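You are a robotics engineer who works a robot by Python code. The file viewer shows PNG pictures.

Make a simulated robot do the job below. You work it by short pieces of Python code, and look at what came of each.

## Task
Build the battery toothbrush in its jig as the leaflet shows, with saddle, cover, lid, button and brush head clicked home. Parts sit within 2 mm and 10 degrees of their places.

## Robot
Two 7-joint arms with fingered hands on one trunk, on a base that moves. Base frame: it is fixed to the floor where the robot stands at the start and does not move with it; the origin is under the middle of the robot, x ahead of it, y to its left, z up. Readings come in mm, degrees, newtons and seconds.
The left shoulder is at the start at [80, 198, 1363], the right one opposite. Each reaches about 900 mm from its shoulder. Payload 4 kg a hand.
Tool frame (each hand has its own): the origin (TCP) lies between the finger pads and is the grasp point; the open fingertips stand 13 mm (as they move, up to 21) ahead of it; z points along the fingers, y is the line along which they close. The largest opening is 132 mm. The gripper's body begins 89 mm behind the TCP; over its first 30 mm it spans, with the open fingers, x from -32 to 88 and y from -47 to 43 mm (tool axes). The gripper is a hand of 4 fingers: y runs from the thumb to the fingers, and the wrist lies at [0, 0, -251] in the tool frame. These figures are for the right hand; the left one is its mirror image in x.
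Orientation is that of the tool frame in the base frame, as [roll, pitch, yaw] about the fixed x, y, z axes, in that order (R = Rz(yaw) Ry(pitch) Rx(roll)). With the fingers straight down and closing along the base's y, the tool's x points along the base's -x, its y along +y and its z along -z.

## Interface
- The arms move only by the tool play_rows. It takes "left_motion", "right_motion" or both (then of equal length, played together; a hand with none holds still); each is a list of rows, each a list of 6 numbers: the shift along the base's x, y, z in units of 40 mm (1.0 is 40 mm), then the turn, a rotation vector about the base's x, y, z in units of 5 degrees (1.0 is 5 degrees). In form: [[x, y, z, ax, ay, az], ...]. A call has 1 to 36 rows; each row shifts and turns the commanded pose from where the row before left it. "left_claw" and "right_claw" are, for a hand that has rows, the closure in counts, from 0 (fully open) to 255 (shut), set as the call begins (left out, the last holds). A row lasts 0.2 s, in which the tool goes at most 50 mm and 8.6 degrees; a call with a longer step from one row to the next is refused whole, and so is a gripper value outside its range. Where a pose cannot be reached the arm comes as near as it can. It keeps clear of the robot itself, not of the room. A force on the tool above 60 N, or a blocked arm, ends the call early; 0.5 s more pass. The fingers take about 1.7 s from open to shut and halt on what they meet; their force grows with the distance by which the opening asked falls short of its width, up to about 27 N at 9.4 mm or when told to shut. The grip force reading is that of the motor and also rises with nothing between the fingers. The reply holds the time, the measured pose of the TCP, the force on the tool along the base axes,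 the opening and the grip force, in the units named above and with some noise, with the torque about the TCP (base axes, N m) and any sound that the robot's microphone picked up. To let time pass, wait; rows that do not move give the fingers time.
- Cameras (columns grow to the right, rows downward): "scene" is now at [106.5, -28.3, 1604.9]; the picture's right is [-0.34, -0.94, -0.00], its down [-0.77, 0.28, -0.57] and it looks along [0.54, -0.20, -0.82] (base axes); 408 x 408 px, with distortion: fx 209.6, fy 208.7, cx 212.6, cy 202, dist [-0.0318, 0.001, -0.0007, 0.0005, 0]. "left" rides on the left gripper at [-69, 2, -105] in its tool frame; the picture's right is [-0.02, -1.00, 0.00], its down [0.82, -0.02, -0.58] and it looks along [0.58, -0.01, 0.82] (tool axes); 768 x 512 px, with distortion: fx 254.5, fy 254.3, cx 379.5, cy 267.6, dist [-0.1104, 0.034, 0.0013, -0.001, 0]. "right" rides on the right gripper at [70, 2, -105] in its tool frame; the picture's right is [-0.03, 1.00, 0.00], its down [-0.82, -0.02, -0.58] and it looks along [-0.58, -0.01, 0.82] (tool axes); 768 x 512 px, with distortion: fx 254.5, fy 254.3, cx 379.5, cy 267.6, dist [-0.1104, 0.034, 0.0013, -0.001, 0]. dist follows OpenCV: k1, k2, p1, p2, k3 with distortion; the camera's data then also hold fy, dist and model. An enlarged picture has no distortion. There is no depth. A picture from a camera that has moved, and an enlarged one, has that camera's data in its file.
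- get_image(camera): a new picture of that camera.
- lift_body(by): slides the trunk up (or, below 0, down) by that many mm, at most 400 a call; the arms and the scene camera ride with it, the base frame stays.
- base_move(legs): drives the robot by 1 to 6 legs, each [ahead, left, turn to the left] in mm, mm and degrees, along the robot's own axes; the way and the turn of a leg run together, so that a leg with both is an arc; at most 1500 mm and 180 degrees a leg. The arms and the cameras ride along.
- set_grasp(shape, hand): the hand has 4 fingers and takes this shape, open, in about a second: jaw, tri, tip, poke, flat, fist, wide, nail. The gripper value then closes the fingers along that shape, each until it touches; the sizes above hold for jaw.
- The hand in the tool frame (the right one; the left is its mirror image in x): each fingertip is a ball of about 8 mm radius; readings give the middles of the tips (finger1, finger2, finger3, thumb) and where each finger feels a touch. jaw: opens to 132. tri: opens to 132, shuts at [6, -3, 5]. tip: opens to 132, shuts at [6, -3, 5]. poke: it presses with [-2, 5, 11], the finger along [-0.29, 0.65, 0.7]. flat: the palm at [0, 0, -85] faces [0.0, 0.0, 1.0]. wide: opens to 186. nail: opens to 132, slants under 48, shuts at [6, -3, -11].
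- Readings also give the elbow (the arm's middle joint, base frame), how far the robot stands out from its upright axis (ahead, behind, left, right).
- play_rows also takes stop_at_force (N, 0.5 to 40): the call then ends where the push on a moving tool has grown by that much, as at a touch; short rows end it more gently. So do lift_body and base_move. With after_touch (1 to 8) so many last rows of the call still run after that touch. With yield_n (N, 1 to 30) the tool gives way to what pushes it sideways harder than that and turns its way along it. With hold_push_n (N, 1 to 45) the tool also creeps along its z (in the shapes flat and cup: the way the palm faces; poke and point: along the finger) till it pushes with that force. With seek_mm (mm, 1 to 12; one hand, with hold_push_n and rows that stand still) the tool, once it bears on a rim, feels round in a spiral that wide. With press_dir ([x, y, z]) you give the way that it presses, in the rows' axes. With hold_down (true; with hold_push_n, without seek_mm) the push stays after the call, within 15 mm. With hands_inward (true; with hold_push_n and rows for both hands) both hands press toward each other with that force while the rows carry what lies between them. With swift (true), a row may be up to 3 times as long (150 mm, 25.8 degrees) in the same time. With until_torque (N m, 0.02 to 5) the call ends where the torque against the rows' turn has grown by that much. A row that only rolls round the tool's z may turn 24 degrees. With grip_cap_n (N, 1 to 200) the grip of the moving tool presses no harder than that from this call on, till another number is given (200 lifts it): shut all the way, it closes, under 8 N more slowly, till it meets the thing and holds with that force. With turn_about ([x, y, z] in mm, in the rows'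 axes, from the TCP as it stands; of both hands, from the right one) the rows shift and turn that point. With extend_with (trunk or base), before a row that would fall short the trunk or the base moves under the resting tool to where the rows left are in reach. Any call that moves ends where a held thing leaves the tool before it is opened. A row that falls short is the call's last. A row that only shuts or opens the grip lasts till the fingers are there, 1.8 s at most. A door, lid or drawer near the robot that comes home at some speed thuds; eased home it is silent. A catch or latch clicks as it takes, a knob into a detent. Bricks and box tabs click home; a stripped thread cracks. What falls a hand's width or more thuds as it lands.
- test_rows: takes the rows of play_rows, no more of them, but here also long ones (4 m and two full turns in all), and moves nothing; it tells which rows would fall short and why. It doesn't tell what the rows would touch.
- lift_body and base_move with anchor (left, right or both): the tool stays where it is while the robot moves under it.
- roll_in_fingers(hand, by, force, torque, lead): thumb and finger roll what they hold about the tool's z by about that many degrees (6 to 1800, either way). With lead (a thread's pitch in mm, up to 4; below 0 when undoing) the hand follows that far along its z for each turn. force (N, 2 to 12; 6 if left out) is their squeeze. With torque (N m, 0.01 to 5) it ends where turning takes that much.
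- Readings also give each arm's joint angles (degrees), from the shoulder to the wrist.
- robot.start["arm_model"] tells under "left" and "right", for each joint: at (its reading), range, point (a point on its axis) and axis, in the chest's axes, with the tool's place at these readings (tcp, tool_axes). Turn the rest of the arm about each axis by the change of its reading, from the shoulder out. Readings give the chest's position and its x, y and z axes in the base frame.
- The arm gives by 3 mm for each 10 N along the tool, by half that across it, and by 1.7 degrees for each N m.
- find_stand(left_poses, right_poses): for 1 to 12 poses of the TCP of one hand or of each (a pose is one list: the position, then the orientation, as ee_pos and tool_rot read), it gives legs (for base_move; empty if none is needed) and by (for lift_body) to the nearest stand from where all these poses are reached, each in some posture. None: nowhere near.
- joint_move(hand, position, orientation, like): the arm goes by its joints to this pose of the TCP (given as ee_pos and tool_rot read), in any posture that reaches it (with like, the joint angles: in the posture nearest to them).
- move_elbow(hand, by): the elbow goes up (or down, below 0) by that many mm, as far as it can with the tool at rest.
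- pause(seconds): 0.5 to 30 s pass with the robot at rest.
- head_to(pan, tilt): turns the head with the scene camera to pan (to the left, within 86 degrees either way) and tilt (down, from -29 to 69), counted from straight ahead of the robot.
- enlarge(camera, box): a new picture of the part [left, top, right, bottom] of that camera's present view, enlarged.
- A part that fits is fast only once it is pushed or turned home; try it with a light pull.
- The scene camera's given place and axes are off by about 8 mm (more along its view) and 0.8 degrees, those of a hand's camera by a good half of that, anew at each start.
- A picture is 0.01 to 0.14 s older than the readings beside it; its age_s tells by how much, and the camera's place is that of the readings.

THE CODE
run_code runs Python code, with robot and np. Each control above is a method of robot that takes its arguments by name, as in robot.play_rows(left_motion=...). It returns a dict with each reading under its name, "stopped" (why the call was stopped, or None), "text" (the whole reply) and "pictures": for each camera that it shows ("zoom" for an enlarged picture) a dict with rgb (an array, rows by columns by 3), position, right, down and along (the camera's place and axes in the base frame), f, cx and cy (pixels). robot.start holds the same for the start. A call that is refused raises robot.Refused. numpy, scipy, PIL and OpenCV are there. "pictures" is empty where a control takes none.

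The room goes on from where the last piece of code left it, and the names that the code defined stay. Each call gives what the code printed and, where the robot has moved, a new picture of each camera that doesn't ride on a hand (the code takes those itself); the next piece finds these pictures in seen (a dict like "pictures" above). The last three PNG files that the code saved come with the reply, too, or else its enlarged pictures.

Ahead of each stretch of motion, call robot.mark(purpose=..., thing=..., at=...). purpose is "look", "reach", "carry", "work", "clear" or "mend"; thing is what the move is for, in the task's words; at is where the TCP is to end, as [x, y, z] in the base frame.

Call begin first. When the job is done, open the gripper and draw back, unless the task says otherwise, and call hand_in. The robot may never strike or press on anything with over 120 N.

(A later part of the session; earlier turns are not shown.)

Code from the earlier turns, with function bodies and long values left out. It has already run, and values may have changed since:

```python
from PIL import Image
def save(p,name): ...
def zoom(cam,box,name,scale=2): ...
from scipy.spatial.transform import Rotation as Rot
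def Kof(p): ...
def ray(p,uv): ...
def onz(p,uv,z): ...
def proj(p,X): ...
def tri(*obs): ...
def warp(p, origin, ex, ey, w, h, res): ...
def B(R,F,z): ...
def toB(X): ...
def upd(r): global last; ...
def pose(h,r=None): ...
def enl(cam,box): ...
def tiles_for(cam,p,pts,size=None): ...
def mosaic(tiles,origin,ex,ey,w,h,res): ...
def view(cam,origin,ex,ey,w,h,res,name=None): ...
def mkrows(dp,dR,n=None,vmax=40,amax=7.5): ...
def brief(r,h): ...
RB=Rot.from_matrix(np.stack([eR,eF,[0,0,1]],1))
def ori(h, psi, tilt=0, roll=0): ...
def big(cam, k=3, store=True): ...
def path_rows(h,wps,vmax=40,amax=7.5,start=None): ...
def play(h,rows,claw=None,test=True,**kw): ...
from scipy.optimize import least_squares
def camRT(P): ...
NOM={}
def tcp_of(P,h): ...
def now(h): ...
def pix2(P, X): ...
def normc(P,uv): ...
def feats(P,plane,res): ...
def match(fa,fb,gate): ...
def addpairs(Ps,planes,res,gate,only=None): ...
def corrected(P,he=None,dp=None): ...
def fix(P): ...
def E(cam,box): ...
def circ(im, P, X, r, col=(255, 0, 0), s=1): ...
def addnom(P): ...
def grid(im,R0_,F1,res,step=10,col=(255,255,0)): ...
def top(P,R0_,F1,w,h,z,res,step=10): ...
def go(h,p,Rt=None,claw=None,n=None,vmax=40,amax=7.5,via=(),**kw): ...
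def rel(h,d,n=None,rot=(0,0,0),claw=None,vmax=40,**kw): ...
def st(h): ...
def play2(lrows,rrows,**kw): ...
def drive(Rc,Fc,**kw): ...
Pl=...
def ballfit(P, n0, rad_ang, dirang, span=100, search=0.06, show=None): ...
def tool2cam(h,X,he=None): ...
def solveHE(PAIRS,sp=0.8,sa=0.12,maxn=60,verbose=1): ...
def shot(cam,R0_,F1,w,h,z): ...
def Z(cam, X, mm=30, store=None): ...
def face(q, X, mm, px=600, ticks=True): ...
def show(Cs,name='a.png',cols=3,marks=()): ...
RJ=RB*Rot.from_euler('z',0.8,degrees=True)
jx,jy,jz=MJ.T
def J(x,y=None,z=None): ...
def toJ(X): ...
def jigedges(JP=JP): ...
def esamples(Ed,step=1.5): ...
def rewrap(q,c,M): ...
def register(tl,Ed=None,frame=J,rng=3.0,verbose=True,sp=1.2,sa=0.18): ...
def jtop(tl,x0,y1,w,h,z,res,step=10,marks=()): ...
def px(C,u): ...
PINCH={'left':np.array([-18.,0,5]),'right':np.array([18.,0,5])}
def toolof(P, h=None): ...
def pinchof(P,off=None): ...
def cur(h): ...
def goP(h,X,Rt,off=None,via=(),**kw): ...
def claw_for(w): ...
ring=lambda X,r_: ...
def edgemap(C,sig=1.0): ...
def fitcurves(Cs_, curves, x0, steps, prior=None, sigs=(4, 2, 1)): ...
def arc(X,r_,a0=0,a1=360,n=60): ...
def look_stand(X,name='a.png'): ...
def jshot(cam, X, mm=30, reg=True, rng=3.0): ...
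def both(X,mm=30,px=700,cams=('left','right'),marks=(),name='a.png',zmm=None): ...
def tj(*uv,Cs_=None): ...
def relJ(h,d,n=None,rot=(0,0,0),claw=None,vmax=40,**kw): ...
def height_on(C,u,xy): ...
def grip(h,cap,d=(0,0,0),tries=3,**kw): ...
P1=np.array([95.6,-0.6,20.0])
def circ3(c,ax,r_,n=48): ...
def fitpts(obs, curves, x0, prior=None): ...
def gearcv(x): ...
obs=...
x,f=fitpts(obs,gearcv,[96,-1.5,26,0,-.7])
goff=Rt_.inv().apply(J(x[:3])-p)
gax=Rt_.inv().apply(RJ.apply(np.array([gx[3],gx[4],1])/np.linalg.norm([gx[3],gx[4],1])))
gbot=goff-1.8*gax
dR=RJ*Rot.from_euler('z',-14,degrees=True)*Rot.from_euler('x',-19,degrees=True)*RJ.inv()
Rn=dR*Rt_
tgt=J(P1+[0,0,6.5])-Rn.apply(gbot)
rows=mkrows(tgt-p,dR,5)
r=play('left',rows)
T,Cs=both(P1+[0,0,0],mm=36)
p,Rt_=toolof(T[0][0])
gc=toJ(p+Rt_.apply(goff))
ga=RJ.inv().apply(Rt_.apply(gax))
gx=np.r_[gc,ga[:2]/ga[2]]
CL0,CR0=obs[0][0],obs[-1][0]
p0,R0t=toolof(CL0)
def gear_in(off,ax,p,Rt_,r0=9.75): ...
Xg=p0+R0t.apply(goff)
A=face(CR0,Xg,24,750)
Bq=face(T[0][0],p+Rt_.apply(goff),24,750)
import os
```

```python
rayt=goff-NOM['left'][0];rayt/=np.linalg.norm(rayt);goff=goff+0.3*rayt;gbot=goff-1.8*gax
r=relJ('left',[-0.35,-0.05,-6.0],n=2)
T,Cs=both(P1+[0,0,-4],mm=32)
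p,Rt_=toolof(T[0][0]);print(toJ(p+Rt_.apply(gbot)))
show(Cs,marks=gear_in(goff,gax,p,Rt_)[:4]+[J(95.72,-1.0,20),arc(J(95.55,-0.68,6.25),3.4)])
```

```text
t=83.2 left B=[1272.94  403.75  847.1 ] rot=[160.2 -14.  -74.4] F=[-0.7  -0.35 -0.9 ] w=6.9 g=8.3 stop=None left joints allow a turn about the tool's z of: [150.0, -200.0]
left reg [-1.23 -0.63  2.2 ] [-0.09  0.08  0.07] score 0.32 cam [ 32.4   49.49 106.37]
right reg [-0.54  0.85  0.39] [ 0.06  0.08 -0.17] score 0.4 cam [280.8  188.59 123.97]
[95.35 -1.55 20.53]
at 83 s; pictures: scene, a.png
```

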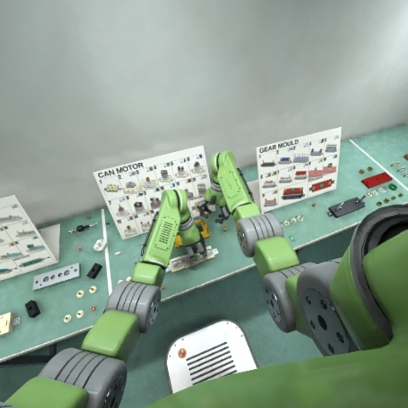

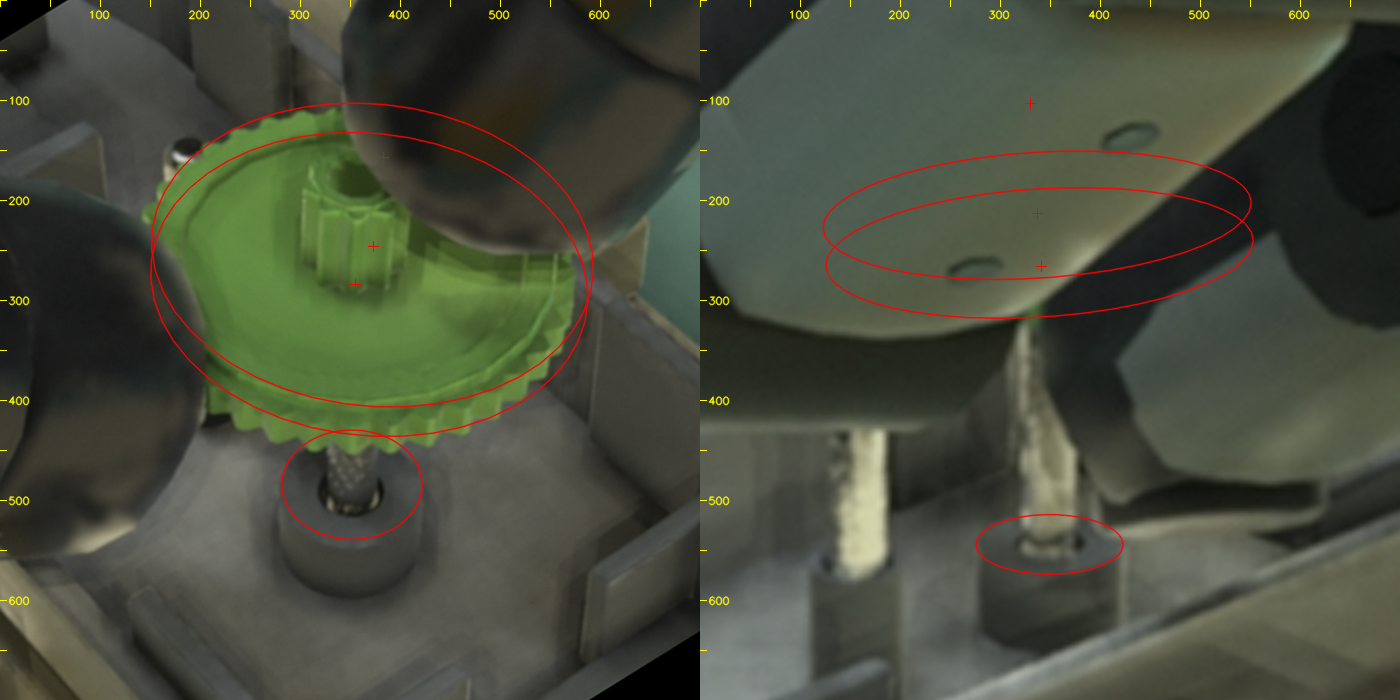

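```python
print(r['left_fingertips'],r.get('left_touch'))
r=relJ('left',[0,0,-3.0],n=4,stop_at_force=2);print(r['left_fingertips'],r.get('left_touch'))
T,Cs=both(P1+[0,0,-4],mm=32)
p,Rt_=toolof(T[0][0]);print(toJ(p+Rt_.apply(gbot)))
show(Cs,marks=[J(95.72,-1.0,20),arc(J(95.55,-0.68,6.25),3.4)])
```

```text
[[-18.4, 12.8, 4.4], [17.4, 5.3, 4.5], [18.5, -6.0, 4.5], [-18.6, -12.0, 3.9]] [[-18.7, 11.5, 13.6], None, None, [-18.9, -6.4, 5.6]]
t=84.3 left B=[1271.23  403.85  843.2 ] rot=[160.2 -14.  -74.4] F=[-0.05  0.13  0.  ] w=6.9 g=7.7 stop=None left joints allow a turn about the tool's z of: [150.0, -200.0]
[[-18.4, 12.8, 4.4], [17.4, 5.3, 4.5], [18.5, -6.0, 4.5], [-17.6, -11.7, 4.3]] [[-19.1, 12.3, 12.9], None, None, [-18.0, -7.2, 7.1]]
left reg [-1.01 -0.    1.05] [-0.12  0.04  0.09] score 0.31 cam [ 32.46  49.29 102.61]
right reg [-0.19  1.55  0.55] [-0.05  0.05 -0.16] score 0.42 cam [281.15 189.28 124.02]
[95.38 -1.95 16.87]
at 84 s; pictures: scene, a.png
```

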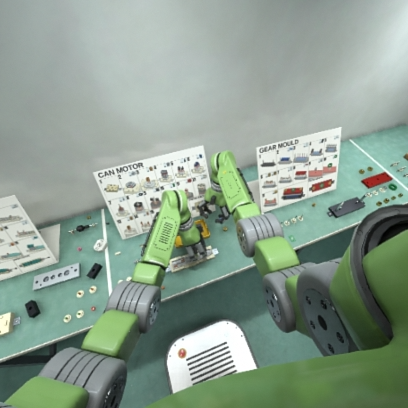

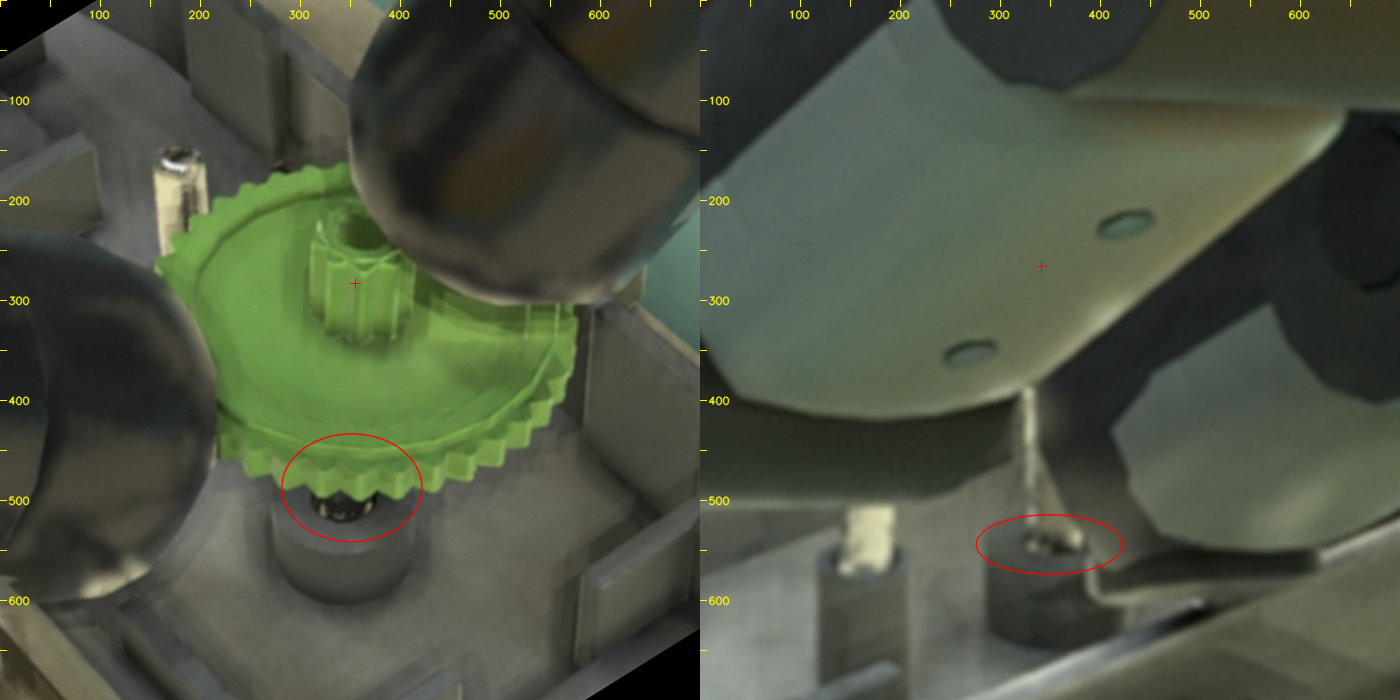

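```python
robot.mark(purpose='clear',thing='green gear',at=list(now('left')[0]+[0,0,20]))
r=play('left',mkrows([0,0,0.3],[0,0,0],1)+mkrows([0,0,2],[0,0,0],2),claw=claw_for(21));print(r['left_fingertips'],r.get('left_touch'))
T,Cs=both(P1+[0,0,-8],mm=40)
```

```text
t=86.1 left B=[1272.42  405.29  844.3 ] rot=[160.2 -14.  -74.4] F=[-0.45 -0.02 -0.1 ] w=20.4 g=0.1 stop=None left joints allow a turn about the tool's z of: [150.0, -200.0]
[[-17.9, 18.5, 4.5], [17.7, 18.2, 5.4], [17.2, -18.8, 4.6], [-17.5, -19.4, 5.6]] None
left reg [-1.56  0.31  1.03] [-0.09  0.08  0.1 ] score 0.38 cam [ 32.53  50.   105.29]
right reg [-0.04  1.51  0.33] [-0.03  0.09 -0.12] score 0.39 cam [281.43 189.29 123.9 ]
at 86 s; pictures: scene, a.png
```

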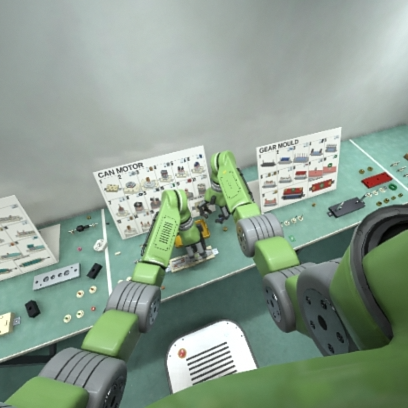

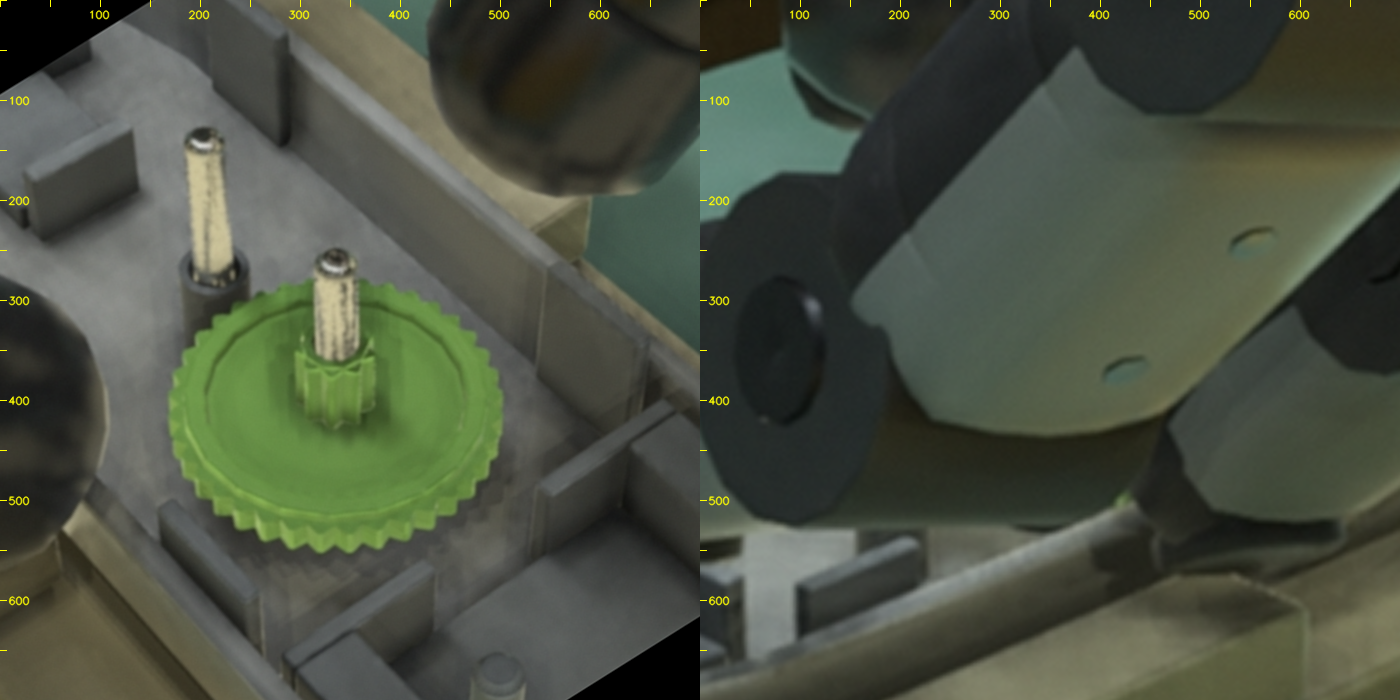

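```python
OBS_L=(B(1095,404,940),ori('left',-89.2,0))
p,Rt_=cur('left')
robot.mark(purpose='clear',thing='green gear',at=list(OBS_L[0]))
r=go('left',*OBS_L,via=[(p+[0,0,30],Rt_,2)])
for nm,u in dict(white=(665,603),brass=(678,579),bat1=(720,587),bat2=(711,617),motor=(761,597),cover=(792,623)).items():
    print(nm,toB(onz(fix(Pl),(u[0]*2,u[1]*2),805)))
JL=jshot('left',[100,0,8],60)
Ca=face(JL[0],J(100,0,8),60,600)
W=onz(fix(Pl),(1330,1206),803)
Cb=face(Z('left',W,60),W,70,600);Cc=face(Z('scene',W+B(0,50,0),220),W+B(0,50,0),220,600)
show([Ca,Cb,Cc])
```

```text
t=88.1 left B=[1092.54  403.09  939.6 ] rot=[179.7   0.  -65.5] F=[-0.25  0.66 -0.1 ] w=20.4 g=0.1 stop=None left joints allow a turn about the tool's z of: [140.0, -220.0]
white [1467.04  473.02  805.  ]
brass [1412.4   485.16  805.  ]
bat1 [1427.71  537.78  805.  ]
bat2 [1499.83  536.33  805.  ]
motor [1448.34  592.41  805.  ]
cover [1511.57  647.79  805.  ]
left reg [ 0.63 -0.18 -0.12] [-0.06  0.09 -0.01] score 0.76 cam [-131.4     4.84  225.04]
at 88 s; pictures: scene, a.png
```

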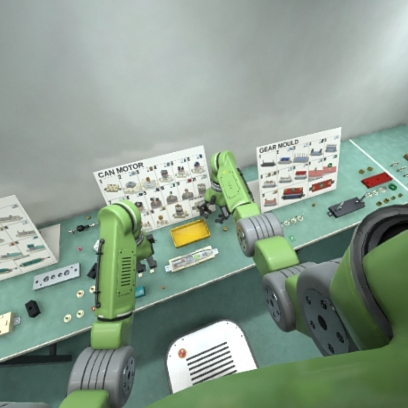

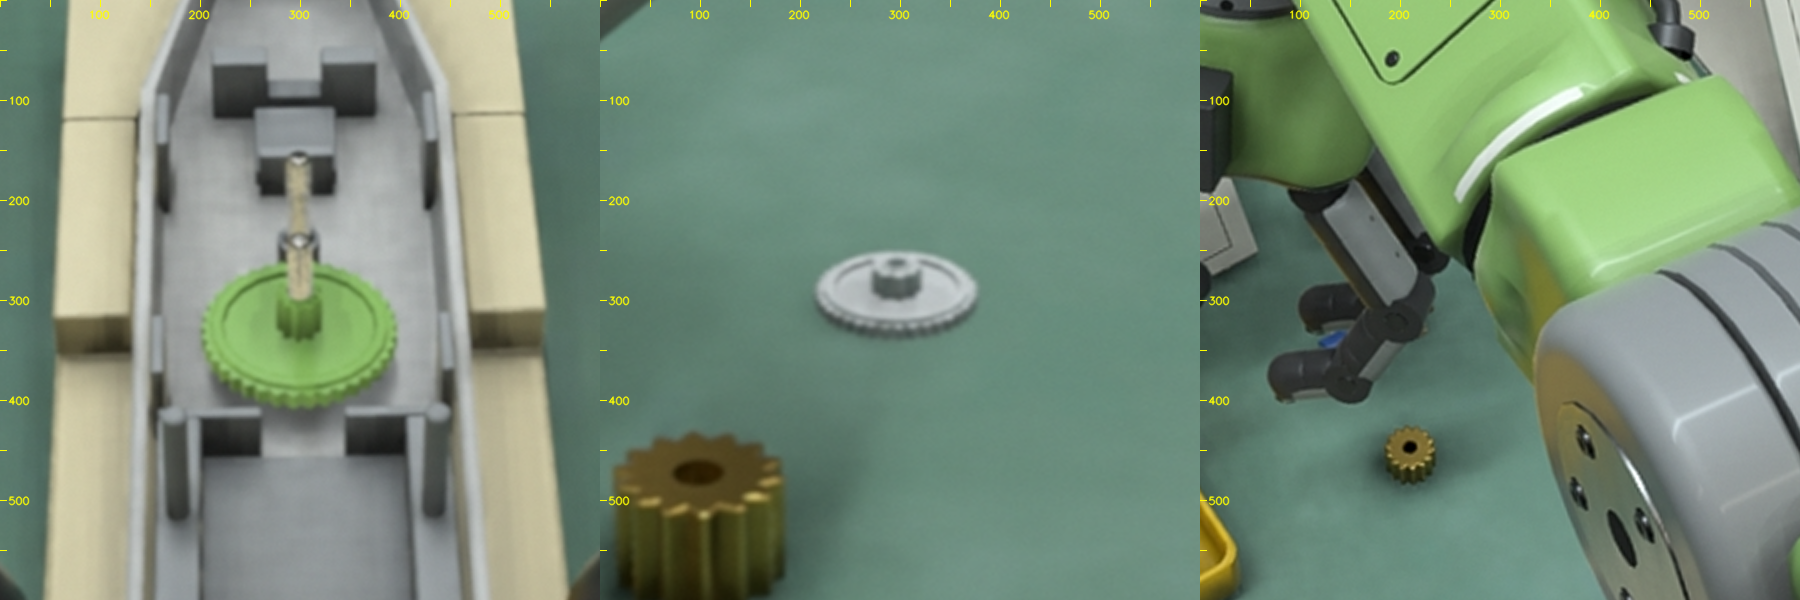

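```python
W=onz(Cb,(297,291),801.8);print(toB(W))
PINCH['right']=np.array([18.,0,-1.5]);RtR=ori('right',90.8,0)
robot.mark(purpose='reach',thing='white gear',at=list(W-RtR.apply(PINCH['right'])))
r=goP('right',W+[0,0,20],RtR,via=[(W+B(-10,0,45),RtR,7)],n=2,claw=claw_for(21));print(r['right_fingertips'])
q=Z('right',W,70);C=face(q,W,40,800);pp=pinchof(q);print(toB(pp))
Cb=face(Z('left',W,60),W,60,800)
show([C,Cb],marks=[pp,pp*[1,1,0]+[0,0,801.8]])
```

```text
[1475.1  474.3  801.8]
t=90.3 right B=[1457.64  476.42  821.7 ] rot=[-180.     0.2  -65.2] F=[1.03 0.09 0.1 ] w=21.0 g=0.0 stop=None right joints allow a turn about the tool's z of: [220.0, -130.0]
[[17.9, 18.8, -10.4], [-18.3, 17.9, -11.3], [-17.4, -19.1, -11.4], [19.0, -19.3, -10.9]]
[1476.82  476.46  823.05]
at 90 s; pictures: scene, a.png
```

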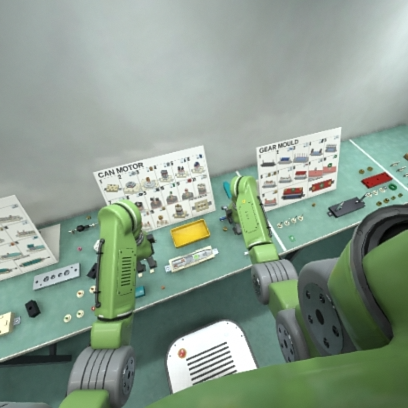

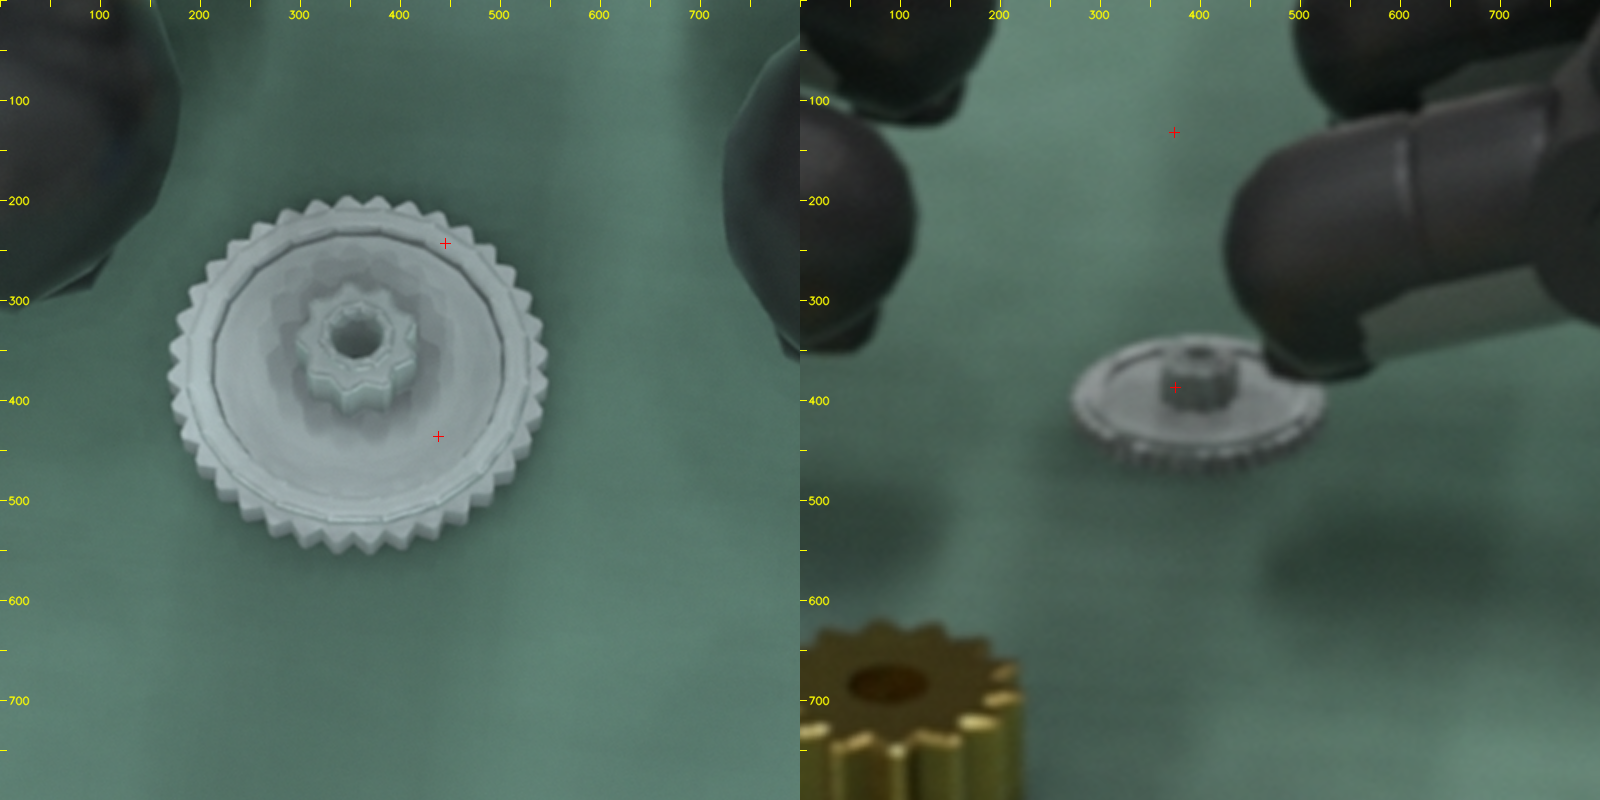

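```python
Wc=onz(C,(358,368),801.8);d=toB(Wc)-toB(pp);print(d,np.linalg.norm(onz(C,(168,368),801.8)-onz(C,(548,368),801.8)))
rows=mkrows(RB.apply([d[0],d[1],-15.5]),[0,0,0],2)
r=play('right',rows)
q=Z('right',W,70);C0=face(q,W,40,700);pp=pinchof(q);print(toB(pp))
show([C0],marks=[pp*[1,1,0]+[0,0,801.8],arc(pp*[1,1,0]+[0,0,801.8],9.5)])
```

```text
[ -3.18  -4.44 -21.25] 19.095968032202922
t=91.2 right B=[1453.21  470.84  805.2 ] rot=[-180.     0.1  -65.1] F=[-0.66 -0.25 -0.3 ] w=21.0 g=0.0 stop=None right joints allow a turn about the tool's z of: [220.0, -130.0]
[1471.91  469.39  807.12]
at 91 s; pictures: scene, a.png
```

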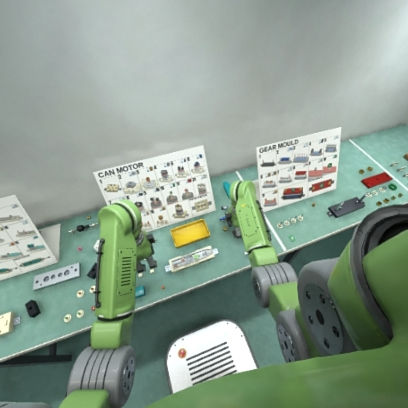

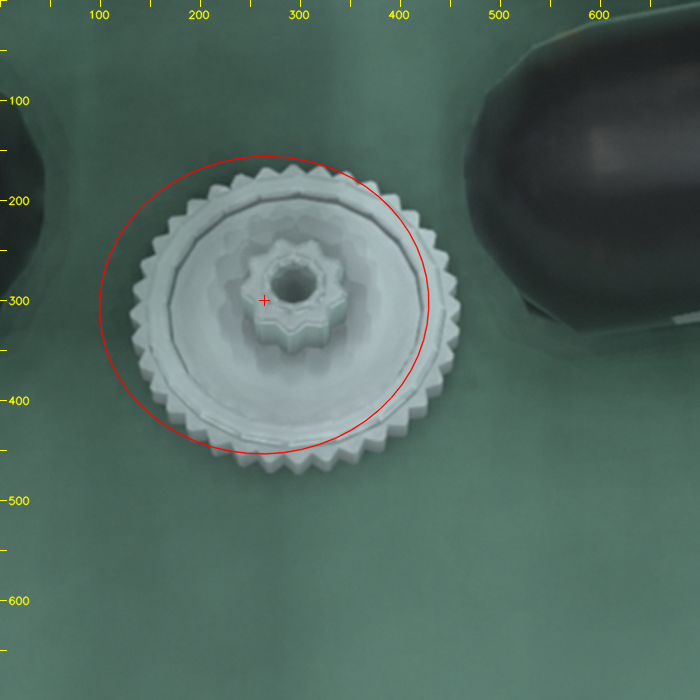

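```python
r=play('right',mkrows(RB.apply([0.6,1.7,-2.5]),[0,0,0],1)+mkrows([0,0,-7],[0,0,0],7),stop_at_force=2.5);print(r.get('right_touch'))
q=Z('right',W,70);C0=face(q,W,40,700);pp=pinchof(q);print(toB(pp))
r=rel('right',[0,0,0],n=5,claw=255,grip_cap_n=5,hold_push_n=3);print(r['right_fingertips'],r.get('right_touch'))
q=Z('right',W,70);C=face(q,W,40,700)
show([C0,C],marks=[pp*[1,1,0]+[0,0,801.8]])
```

```text
t=93.6 right B=[1453.97  471.82  796.7 ] rot=[-180.     0.1  -65.1] F=[-0.04 -0.09  0.1 ] w=20.9 g=0.1 stop=stopped in row 8 (right hand): the force on the tool changed by as much as was asked; the commanded pose now lies on the row's line, as far along as the tool got right joints allow a turn about the tool's z of: [220.0, -130.0] | stopped in row 8 (right hand): the force on the tool changed by as much as was asked; the commanded pose now lies on the row's line, as far along as the tool got
None
[1472.5   472.46  799.68]
t=95.5 right B=[1453.95  472.26  796.8 ] rot=[-179.9    0.   -65.1] F=[-0.25  0.66  1.7 ] w=6.7 g=4.9 stop=None right joints allow a turn about the tool's z of: [220.0, -130.0]
[[17.9, 15.1, -10.8], [-18.8, 6.4, -11.6], [-17.7, -5.9, -11.9], [18.7, -14.0, -10.5]] [[18.2, 9.2, -4.1], None, None, [19.1, -9.4, -3.6]]
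at 96 s; pictures: scene, a.png
```

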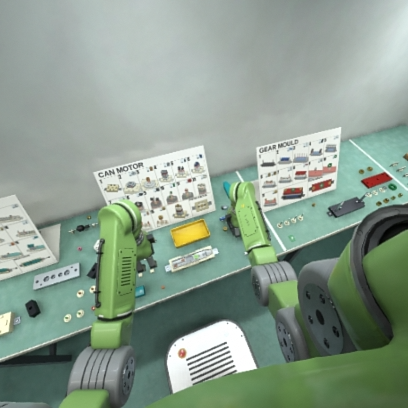

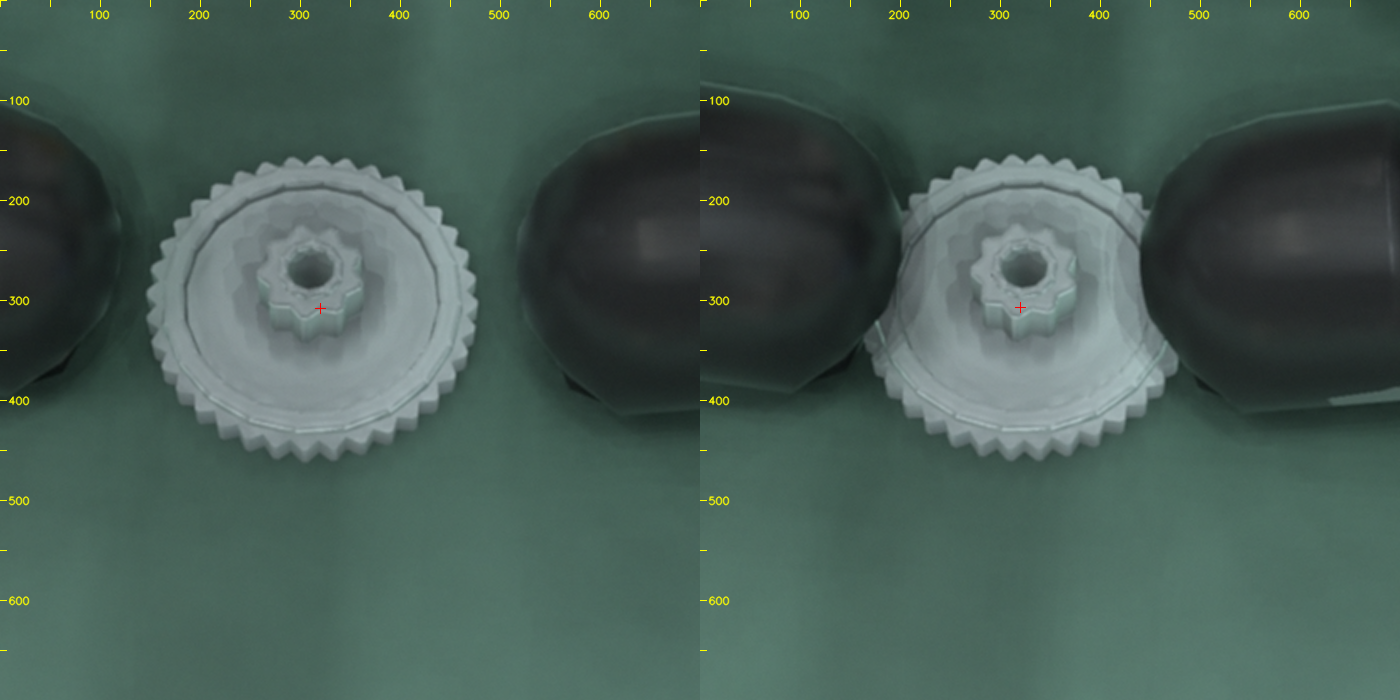

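```python
p,Rt_=toolof(q);woff=Rt_.inv().apply(onz(C,(322,297),p[2]+2.8+1.7)-p);print(woff)
P2=np.array([107.8,-0.3,20.0]);RtR=ori('right',-60,0)
wbot=woff+[0,0,1.7]
robot.mark(purpose='carry',thing='white gear',at=list(J(P2+[0,0,-7])-RtR.apply(wbot)))
r=rel('right',[0,0,16],n=2);print(r['right_fingertips'],r.get('right_touch'))
if r.get('right_touch') and r['right_grip_force']>2:
    r=goP('right',J(P2+[0,0,7]),RtR,off=wbot,via=[(B(1455,465,850),ori('right',72),3),(J(P2+[0,0,25]),RtR,17),(J(P2+[0,0,17]),RtR,2)],n=3)
    print(r['right_fingertips'],r.get('right_touch'))
    T,Cs=both(P2+[0,0,3],mm=36,cams=('right','left'))
    p,Rt_=toolof(T[0][0]);print(toJ(p+Rt_.apply(wbot)))
    show(Cs,marks=[circ3(p+Rt_.apply(woff),Rt_.apply([0,0,1]),9.5),p+Rt_.apply(woff-[0,0,3.3]),J(P2)])
```

```text
[17.9   0.4  -4.49]
t=96.3 right B=[1454.09  472.09  812.8 ] rot=[-179.9    0.1  -65.1] F=[ 0.59 -0.15 -0.7 ] w=6.0 g=4.8 stop=None right joints allow a turn about the tool's z of: [220.0, -130.0]
[[17.9, 15.3, -9.8], [-18.8, 6.4, -11.6], [-17.7, -5.9, -11.9], [18.7, -14.0, -10.5]] [[18.5, 9.4, -4.0], None, None, [18.9, -8.3, -3.5]]
t=101.5 right B=[1281.41  414.    838.4 ] rot=[-179.7   -0.3  143.8] F=[ 0.78 -0.46  0.2 ] w=5.7 g=5.4 stop=None right joints allow a turn about the tool's z of: [50.0, -300.0]
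[[17.8, 15.0, -11.2], [-18.8, 6.4, -11.6], [-17.7, -5.9, -11.9], [19.5, -14.1, -10.0]] [[17.5, 8.6, -3.3], None, None, [18.4, -8.7, -3.5]]
right reg [-1.09  2.94  2.11] [ 0.09  0.14 -0.  ] score 0.42 cam [ 64.   -25.24 131.77]
left reg [-0.28  0.55 -0.18] [-0.01 -0.05  0.04] score 0.63 cam [-131.71    4.5   224.87]
[107.41   2.98  28.59]
at 102 s; pictures: scene, a.png
```

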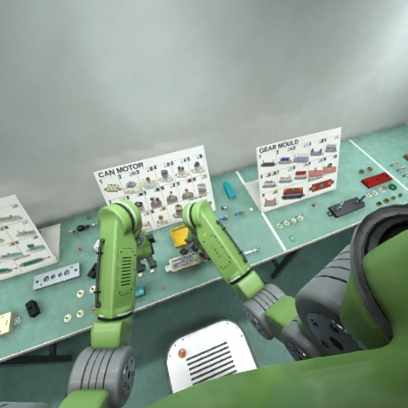

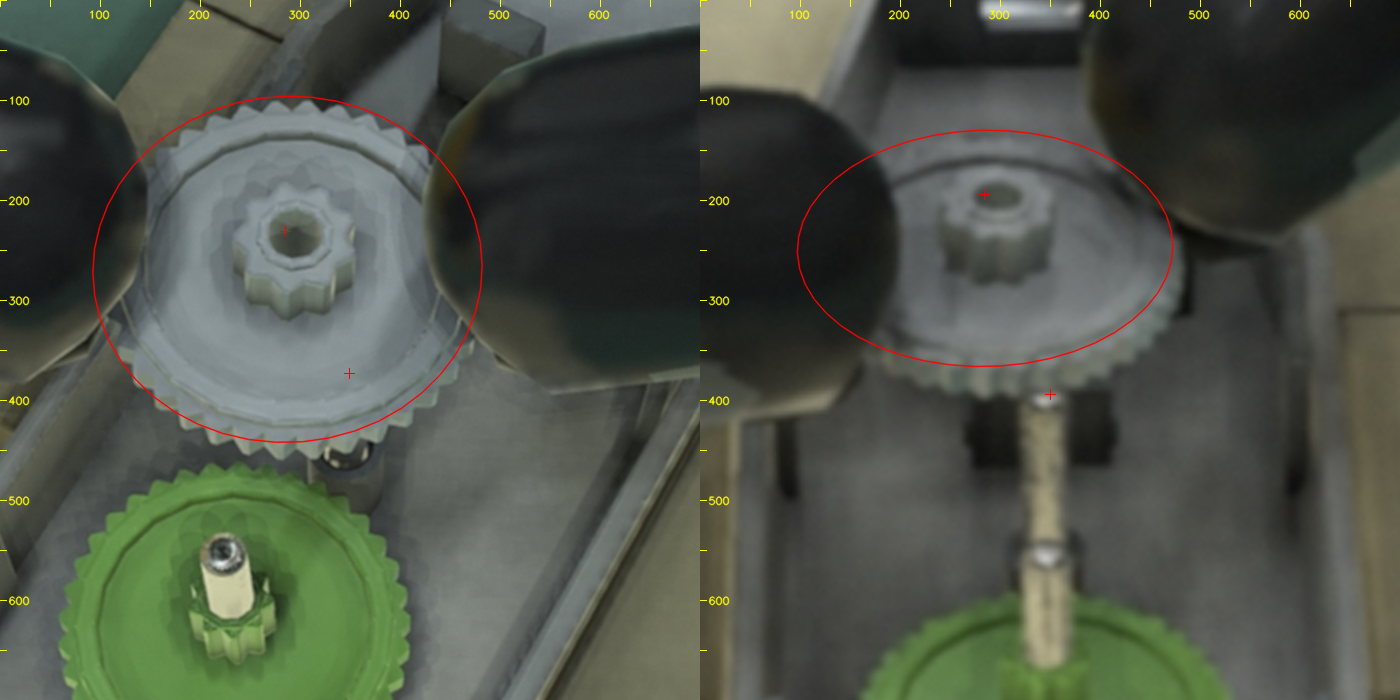

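```python
bt,e=tj((294,236),(298,196));print('bore top',bt,e);pt1,e=tj((223,551),(346,556));print('pin1',pt1,e)
print('pin2',toJ(onz(Cs[1],(345,397),J(0,0,20)[2])),'boss2',toJ(onz(Cs[0],(347,451),J(0,0,9.1)[2])),toJ(onz(Cs[1],(345,563),J(0,0,9.1)[2])))
wtop=Rt_.inv().apply(J(bt)-p);print(wtop)
pt2=np.array([107.8,-0.05,20.0])
d=pt2+[0,0,5+1.2]-bt;print(d)
r=relJ('right',d,n=3)
T,Cs=both(P2+[0,0,0],mm=32,cams=('right','left'))
p,Rt_=toolof(T[0][0]);print(toJ(p+Rt_.apply(wtop)))
show(Cs,marks=[p+Rt_.apply(wtop),J(pt2+[0,0,6.2]),J(pt1)])
```

```text
bore top [107.34   2.39  33.59] [0.11, 0.11]
pin1 [96.12  0.32 19.37] [0.22, 0.22]
pin2 [107.55  -0.06  20.  ] boss2 [107.8   -0.14   9.1 ] [106.81  -0.04   9.1 ]
[18.28 -0.1  -7.79]
[ 0.46 -2.44 -7.39]
t=102.5 right B=[1280.81  410.65  830.9 ] rot=[-179.8   -0.2  143.9] F=[ 0.28 -1.11 -0.4 ] w=5.7 g=4.9 stop=None right joints allow a turn about the tool's z of: [50.0, -300.0]
right reg [-0.54  1.91  0.4 ] [-0.08  0.08  0.05] score 0.41 cam [ 63.89 -27.74 124.64]
left reg [-0.33  0.5   0.17] [-0.05 -0.01  0.09] score 0.59 cam [-131.76    4.45  225.32]
[107.18  -0.05  26.45]
at 102 s; pictures: scene, a.png
```

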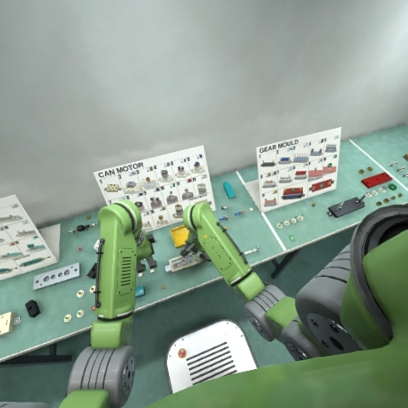

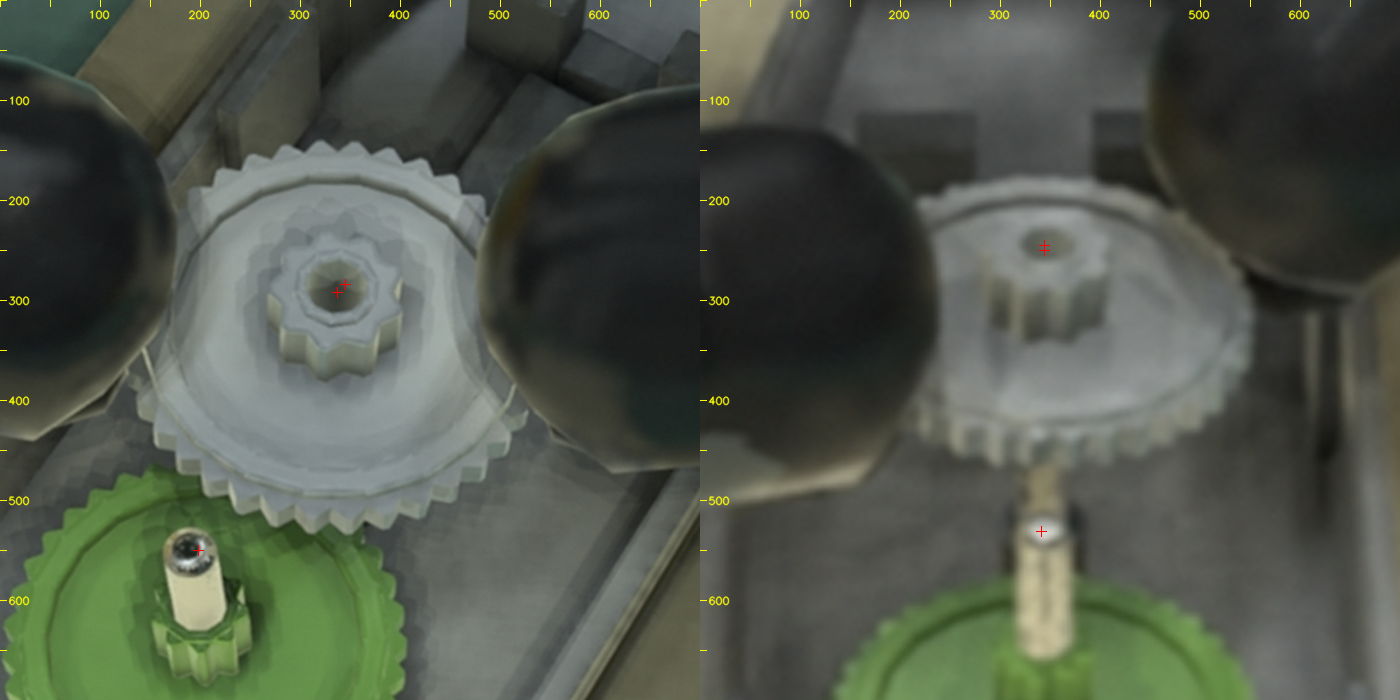

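```python
bt,e=tj((334,285),(347,243));pt1,e1=tj((190,549),(344,530));print(bt,e,pt1,e1,bt-pt1)
d=np.array([12.1,0,0])-(bt-pt1);print(d)
r=play('right',mkrows(RJ.apply([np.clip(d[0],-.5,.5),np.clip(d[1],-.5,.5),-0.8]),[0,0,0],1)+mkrows([0,0,-6.5],[0,0,0],7),stop_at_force=2);print(r['right_fingertips'],r.get('right_touch'))
T,Cs=both(P2+[0,0,-3],mm=32,cams=('right','left'))
p,Rt_=toolof(T[0][0]);print(toJ(p+Rt_.apply(wtop)))
show(Cs,marks=[p+Rt_.apply(wtop)])
```

```text
[107.06  -0.06  27.04] [0.13, 0.13] [95.74  0.33 19.89] [0.16, 0.16] [11.32 -0.39  7.14]
[ 0.78  0.39 -7.14]
t=103.6 right B=[1280.58  410.64  829.2 ] rot=[-179.7   -0.3  143.8] F=[-0.44 -0.24  0.6 ] w=5.9 g=5.0 stop=stopped in row 3 (right hand): the force on the tool changed by as much as was asked; the commanded pose now lies on the row's line, as far along as the tool got right joints allow a turn about the tool's z of: [50.0, -300.0] | stopped in row 3 (right hand): the force on the tool changed by as much as was asked; the commanded pose now lies on the row's line, as far along as the tool got
[[17.9, 14.0, -11.5], [-18.8, 6.4, -11.6], [-17.7, -5.9, -11.9], [19.5, -14.1, -10.0]] [[17.8, 9.5, -4.1], None, None, [18.5, -9.9, -3.0]]
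right reg [-1.94  1.9   0.61] [-0.03  0.04  0.04] score 0.4 cam [ 64.49 -27.45 123.45]
left reg [-0.35  0.71  0.1 ] [-0.07 -0.02  0.05] score 0.59 cam [-131.82    4.57  225.25]
[107.73   0.3   25.26]
at 104 s; pictures: scene, a.png
```

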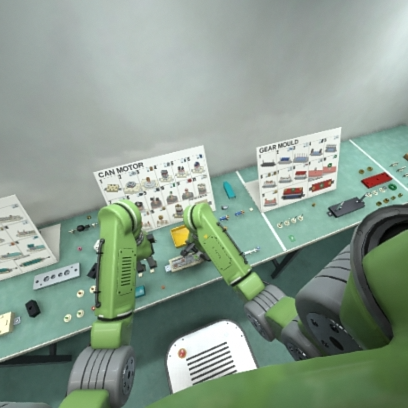

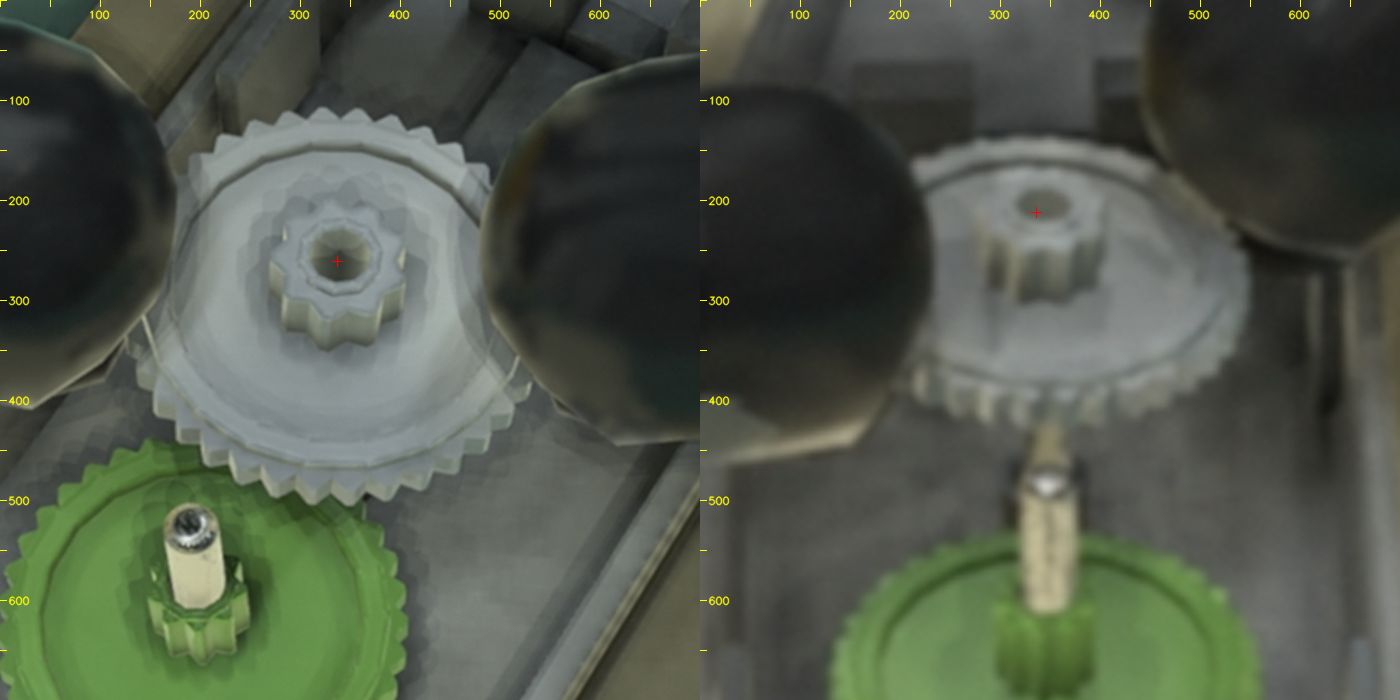

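```python
bt,e=tj((338,253),(343,204));pt1,e1=tj((191,524),(349,484));print(bt,e,pt1,e1,bt-pt1)
print('pin2 shank y',toJ(onz(Cs[1],(349,435),J(0,0,13)[2])),'boss2',toJ(onz(Cs[1],(349,492),J(0,0,9.1)[2])))
```

```text
[107.73   0.13  25.83] [0.16, 0.16] [95.92  0.17 19.59] [0.23, 0.23] [11.81 -0.04  6.23]
pin2 shank y [106.42  -0.25  13.  ] boss2 [106.82  -0.26   9.1 ]
at 104 s; pictures: none, as the robot has not moved
```

```python
r=play('right',mkrows(RJ.apply([0.3,-0.25,-0.6]),[0,0,0],1)+mkrows([0,0,-6.0],[0,0,0],6),stop_at_force=3);print(r['right_fingertips'],r.get('right_touch'))
T,Cs=both(P2+[0,0,-3],mm=32,cams=('right','left'))
p,Rt_=toolof(T[0][0]);print(toJ(p+Rt_.apply(wtop)))
show(Cs,marks=[p+Rt_.apply(wtop)])
```

```text
t=105.4 right B=[1282.45  410.91  823.  ] rot=[-179.7   -0.2  143.8] F=[0.22 0.01 0.3 ] w=5.9 g=5.2 stop=None right joints allow a turn about the tool's z of: [50.0, -300.0]
[[17.9, 14.0, -11.5], [-18.8, 6.4, -11.6], [-17.7, -5.9, -11.9], [19.5, -14.1, -10.0]] [[17.7, 9.6, -3.7], None, None, [17.4, -9.3, -3.3]]
right reg [-0.52  2.09  0.37] [ 0.04 -0.1   0.1 ] score 0.37 cam [ 64.9  -27.79 117.1 ]
left reg [-0.39  0.67  0.15] [-0.02 -0.03 -0.  ] score 0.56 cam [-131.82    4.62  225.31]
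[108.42   0.19  19.1 ]
at 106 s; pictures: scene, a.png
```

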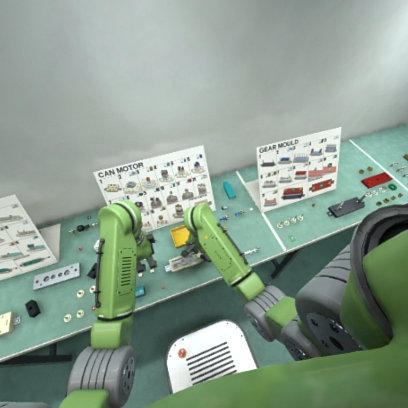

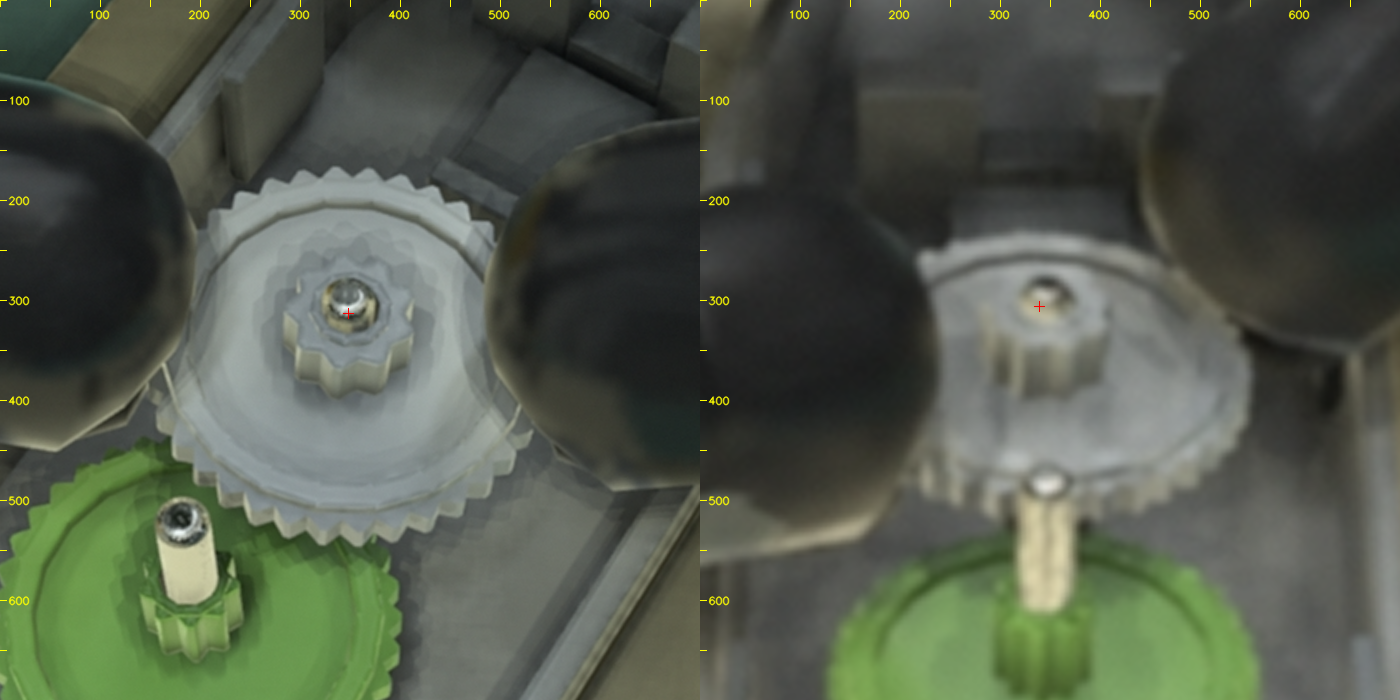

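```python
robot.mark(purpose='clear',thing='white gear',at=list(now('right')[0]+[0,0,25]))
r=play('right',mkrows([0,0,0],[0,0,0],3)+mkrows([0,0,22],[0,0,0],2),claw=claw_for(21))
T,Cs=both([102,0,12],mm=40,cams=('right','left'))
```

```text
t=107.8 right B=[1281.82  410.97  844.9 ] rot=[-179.8   -0.2  143.8] F=[-0.03 -0.31  0.3 ] w=20.7 g=0.0 stop=None right joints allow a turn about the tool's z of: [60.0, -300.0]
right reg [-2.61  1.41  0.88] [-0.04  0.01  0.06] score 0.49 cam [ 64.54 -28.06 138.9 ]
left reg [-0.27  0.47  0.01] [ 0.   -0.01  0.05] score 0.62 cam [-131.73    4.33  225.16]
at 108 s; pictures: scene, a.png
```

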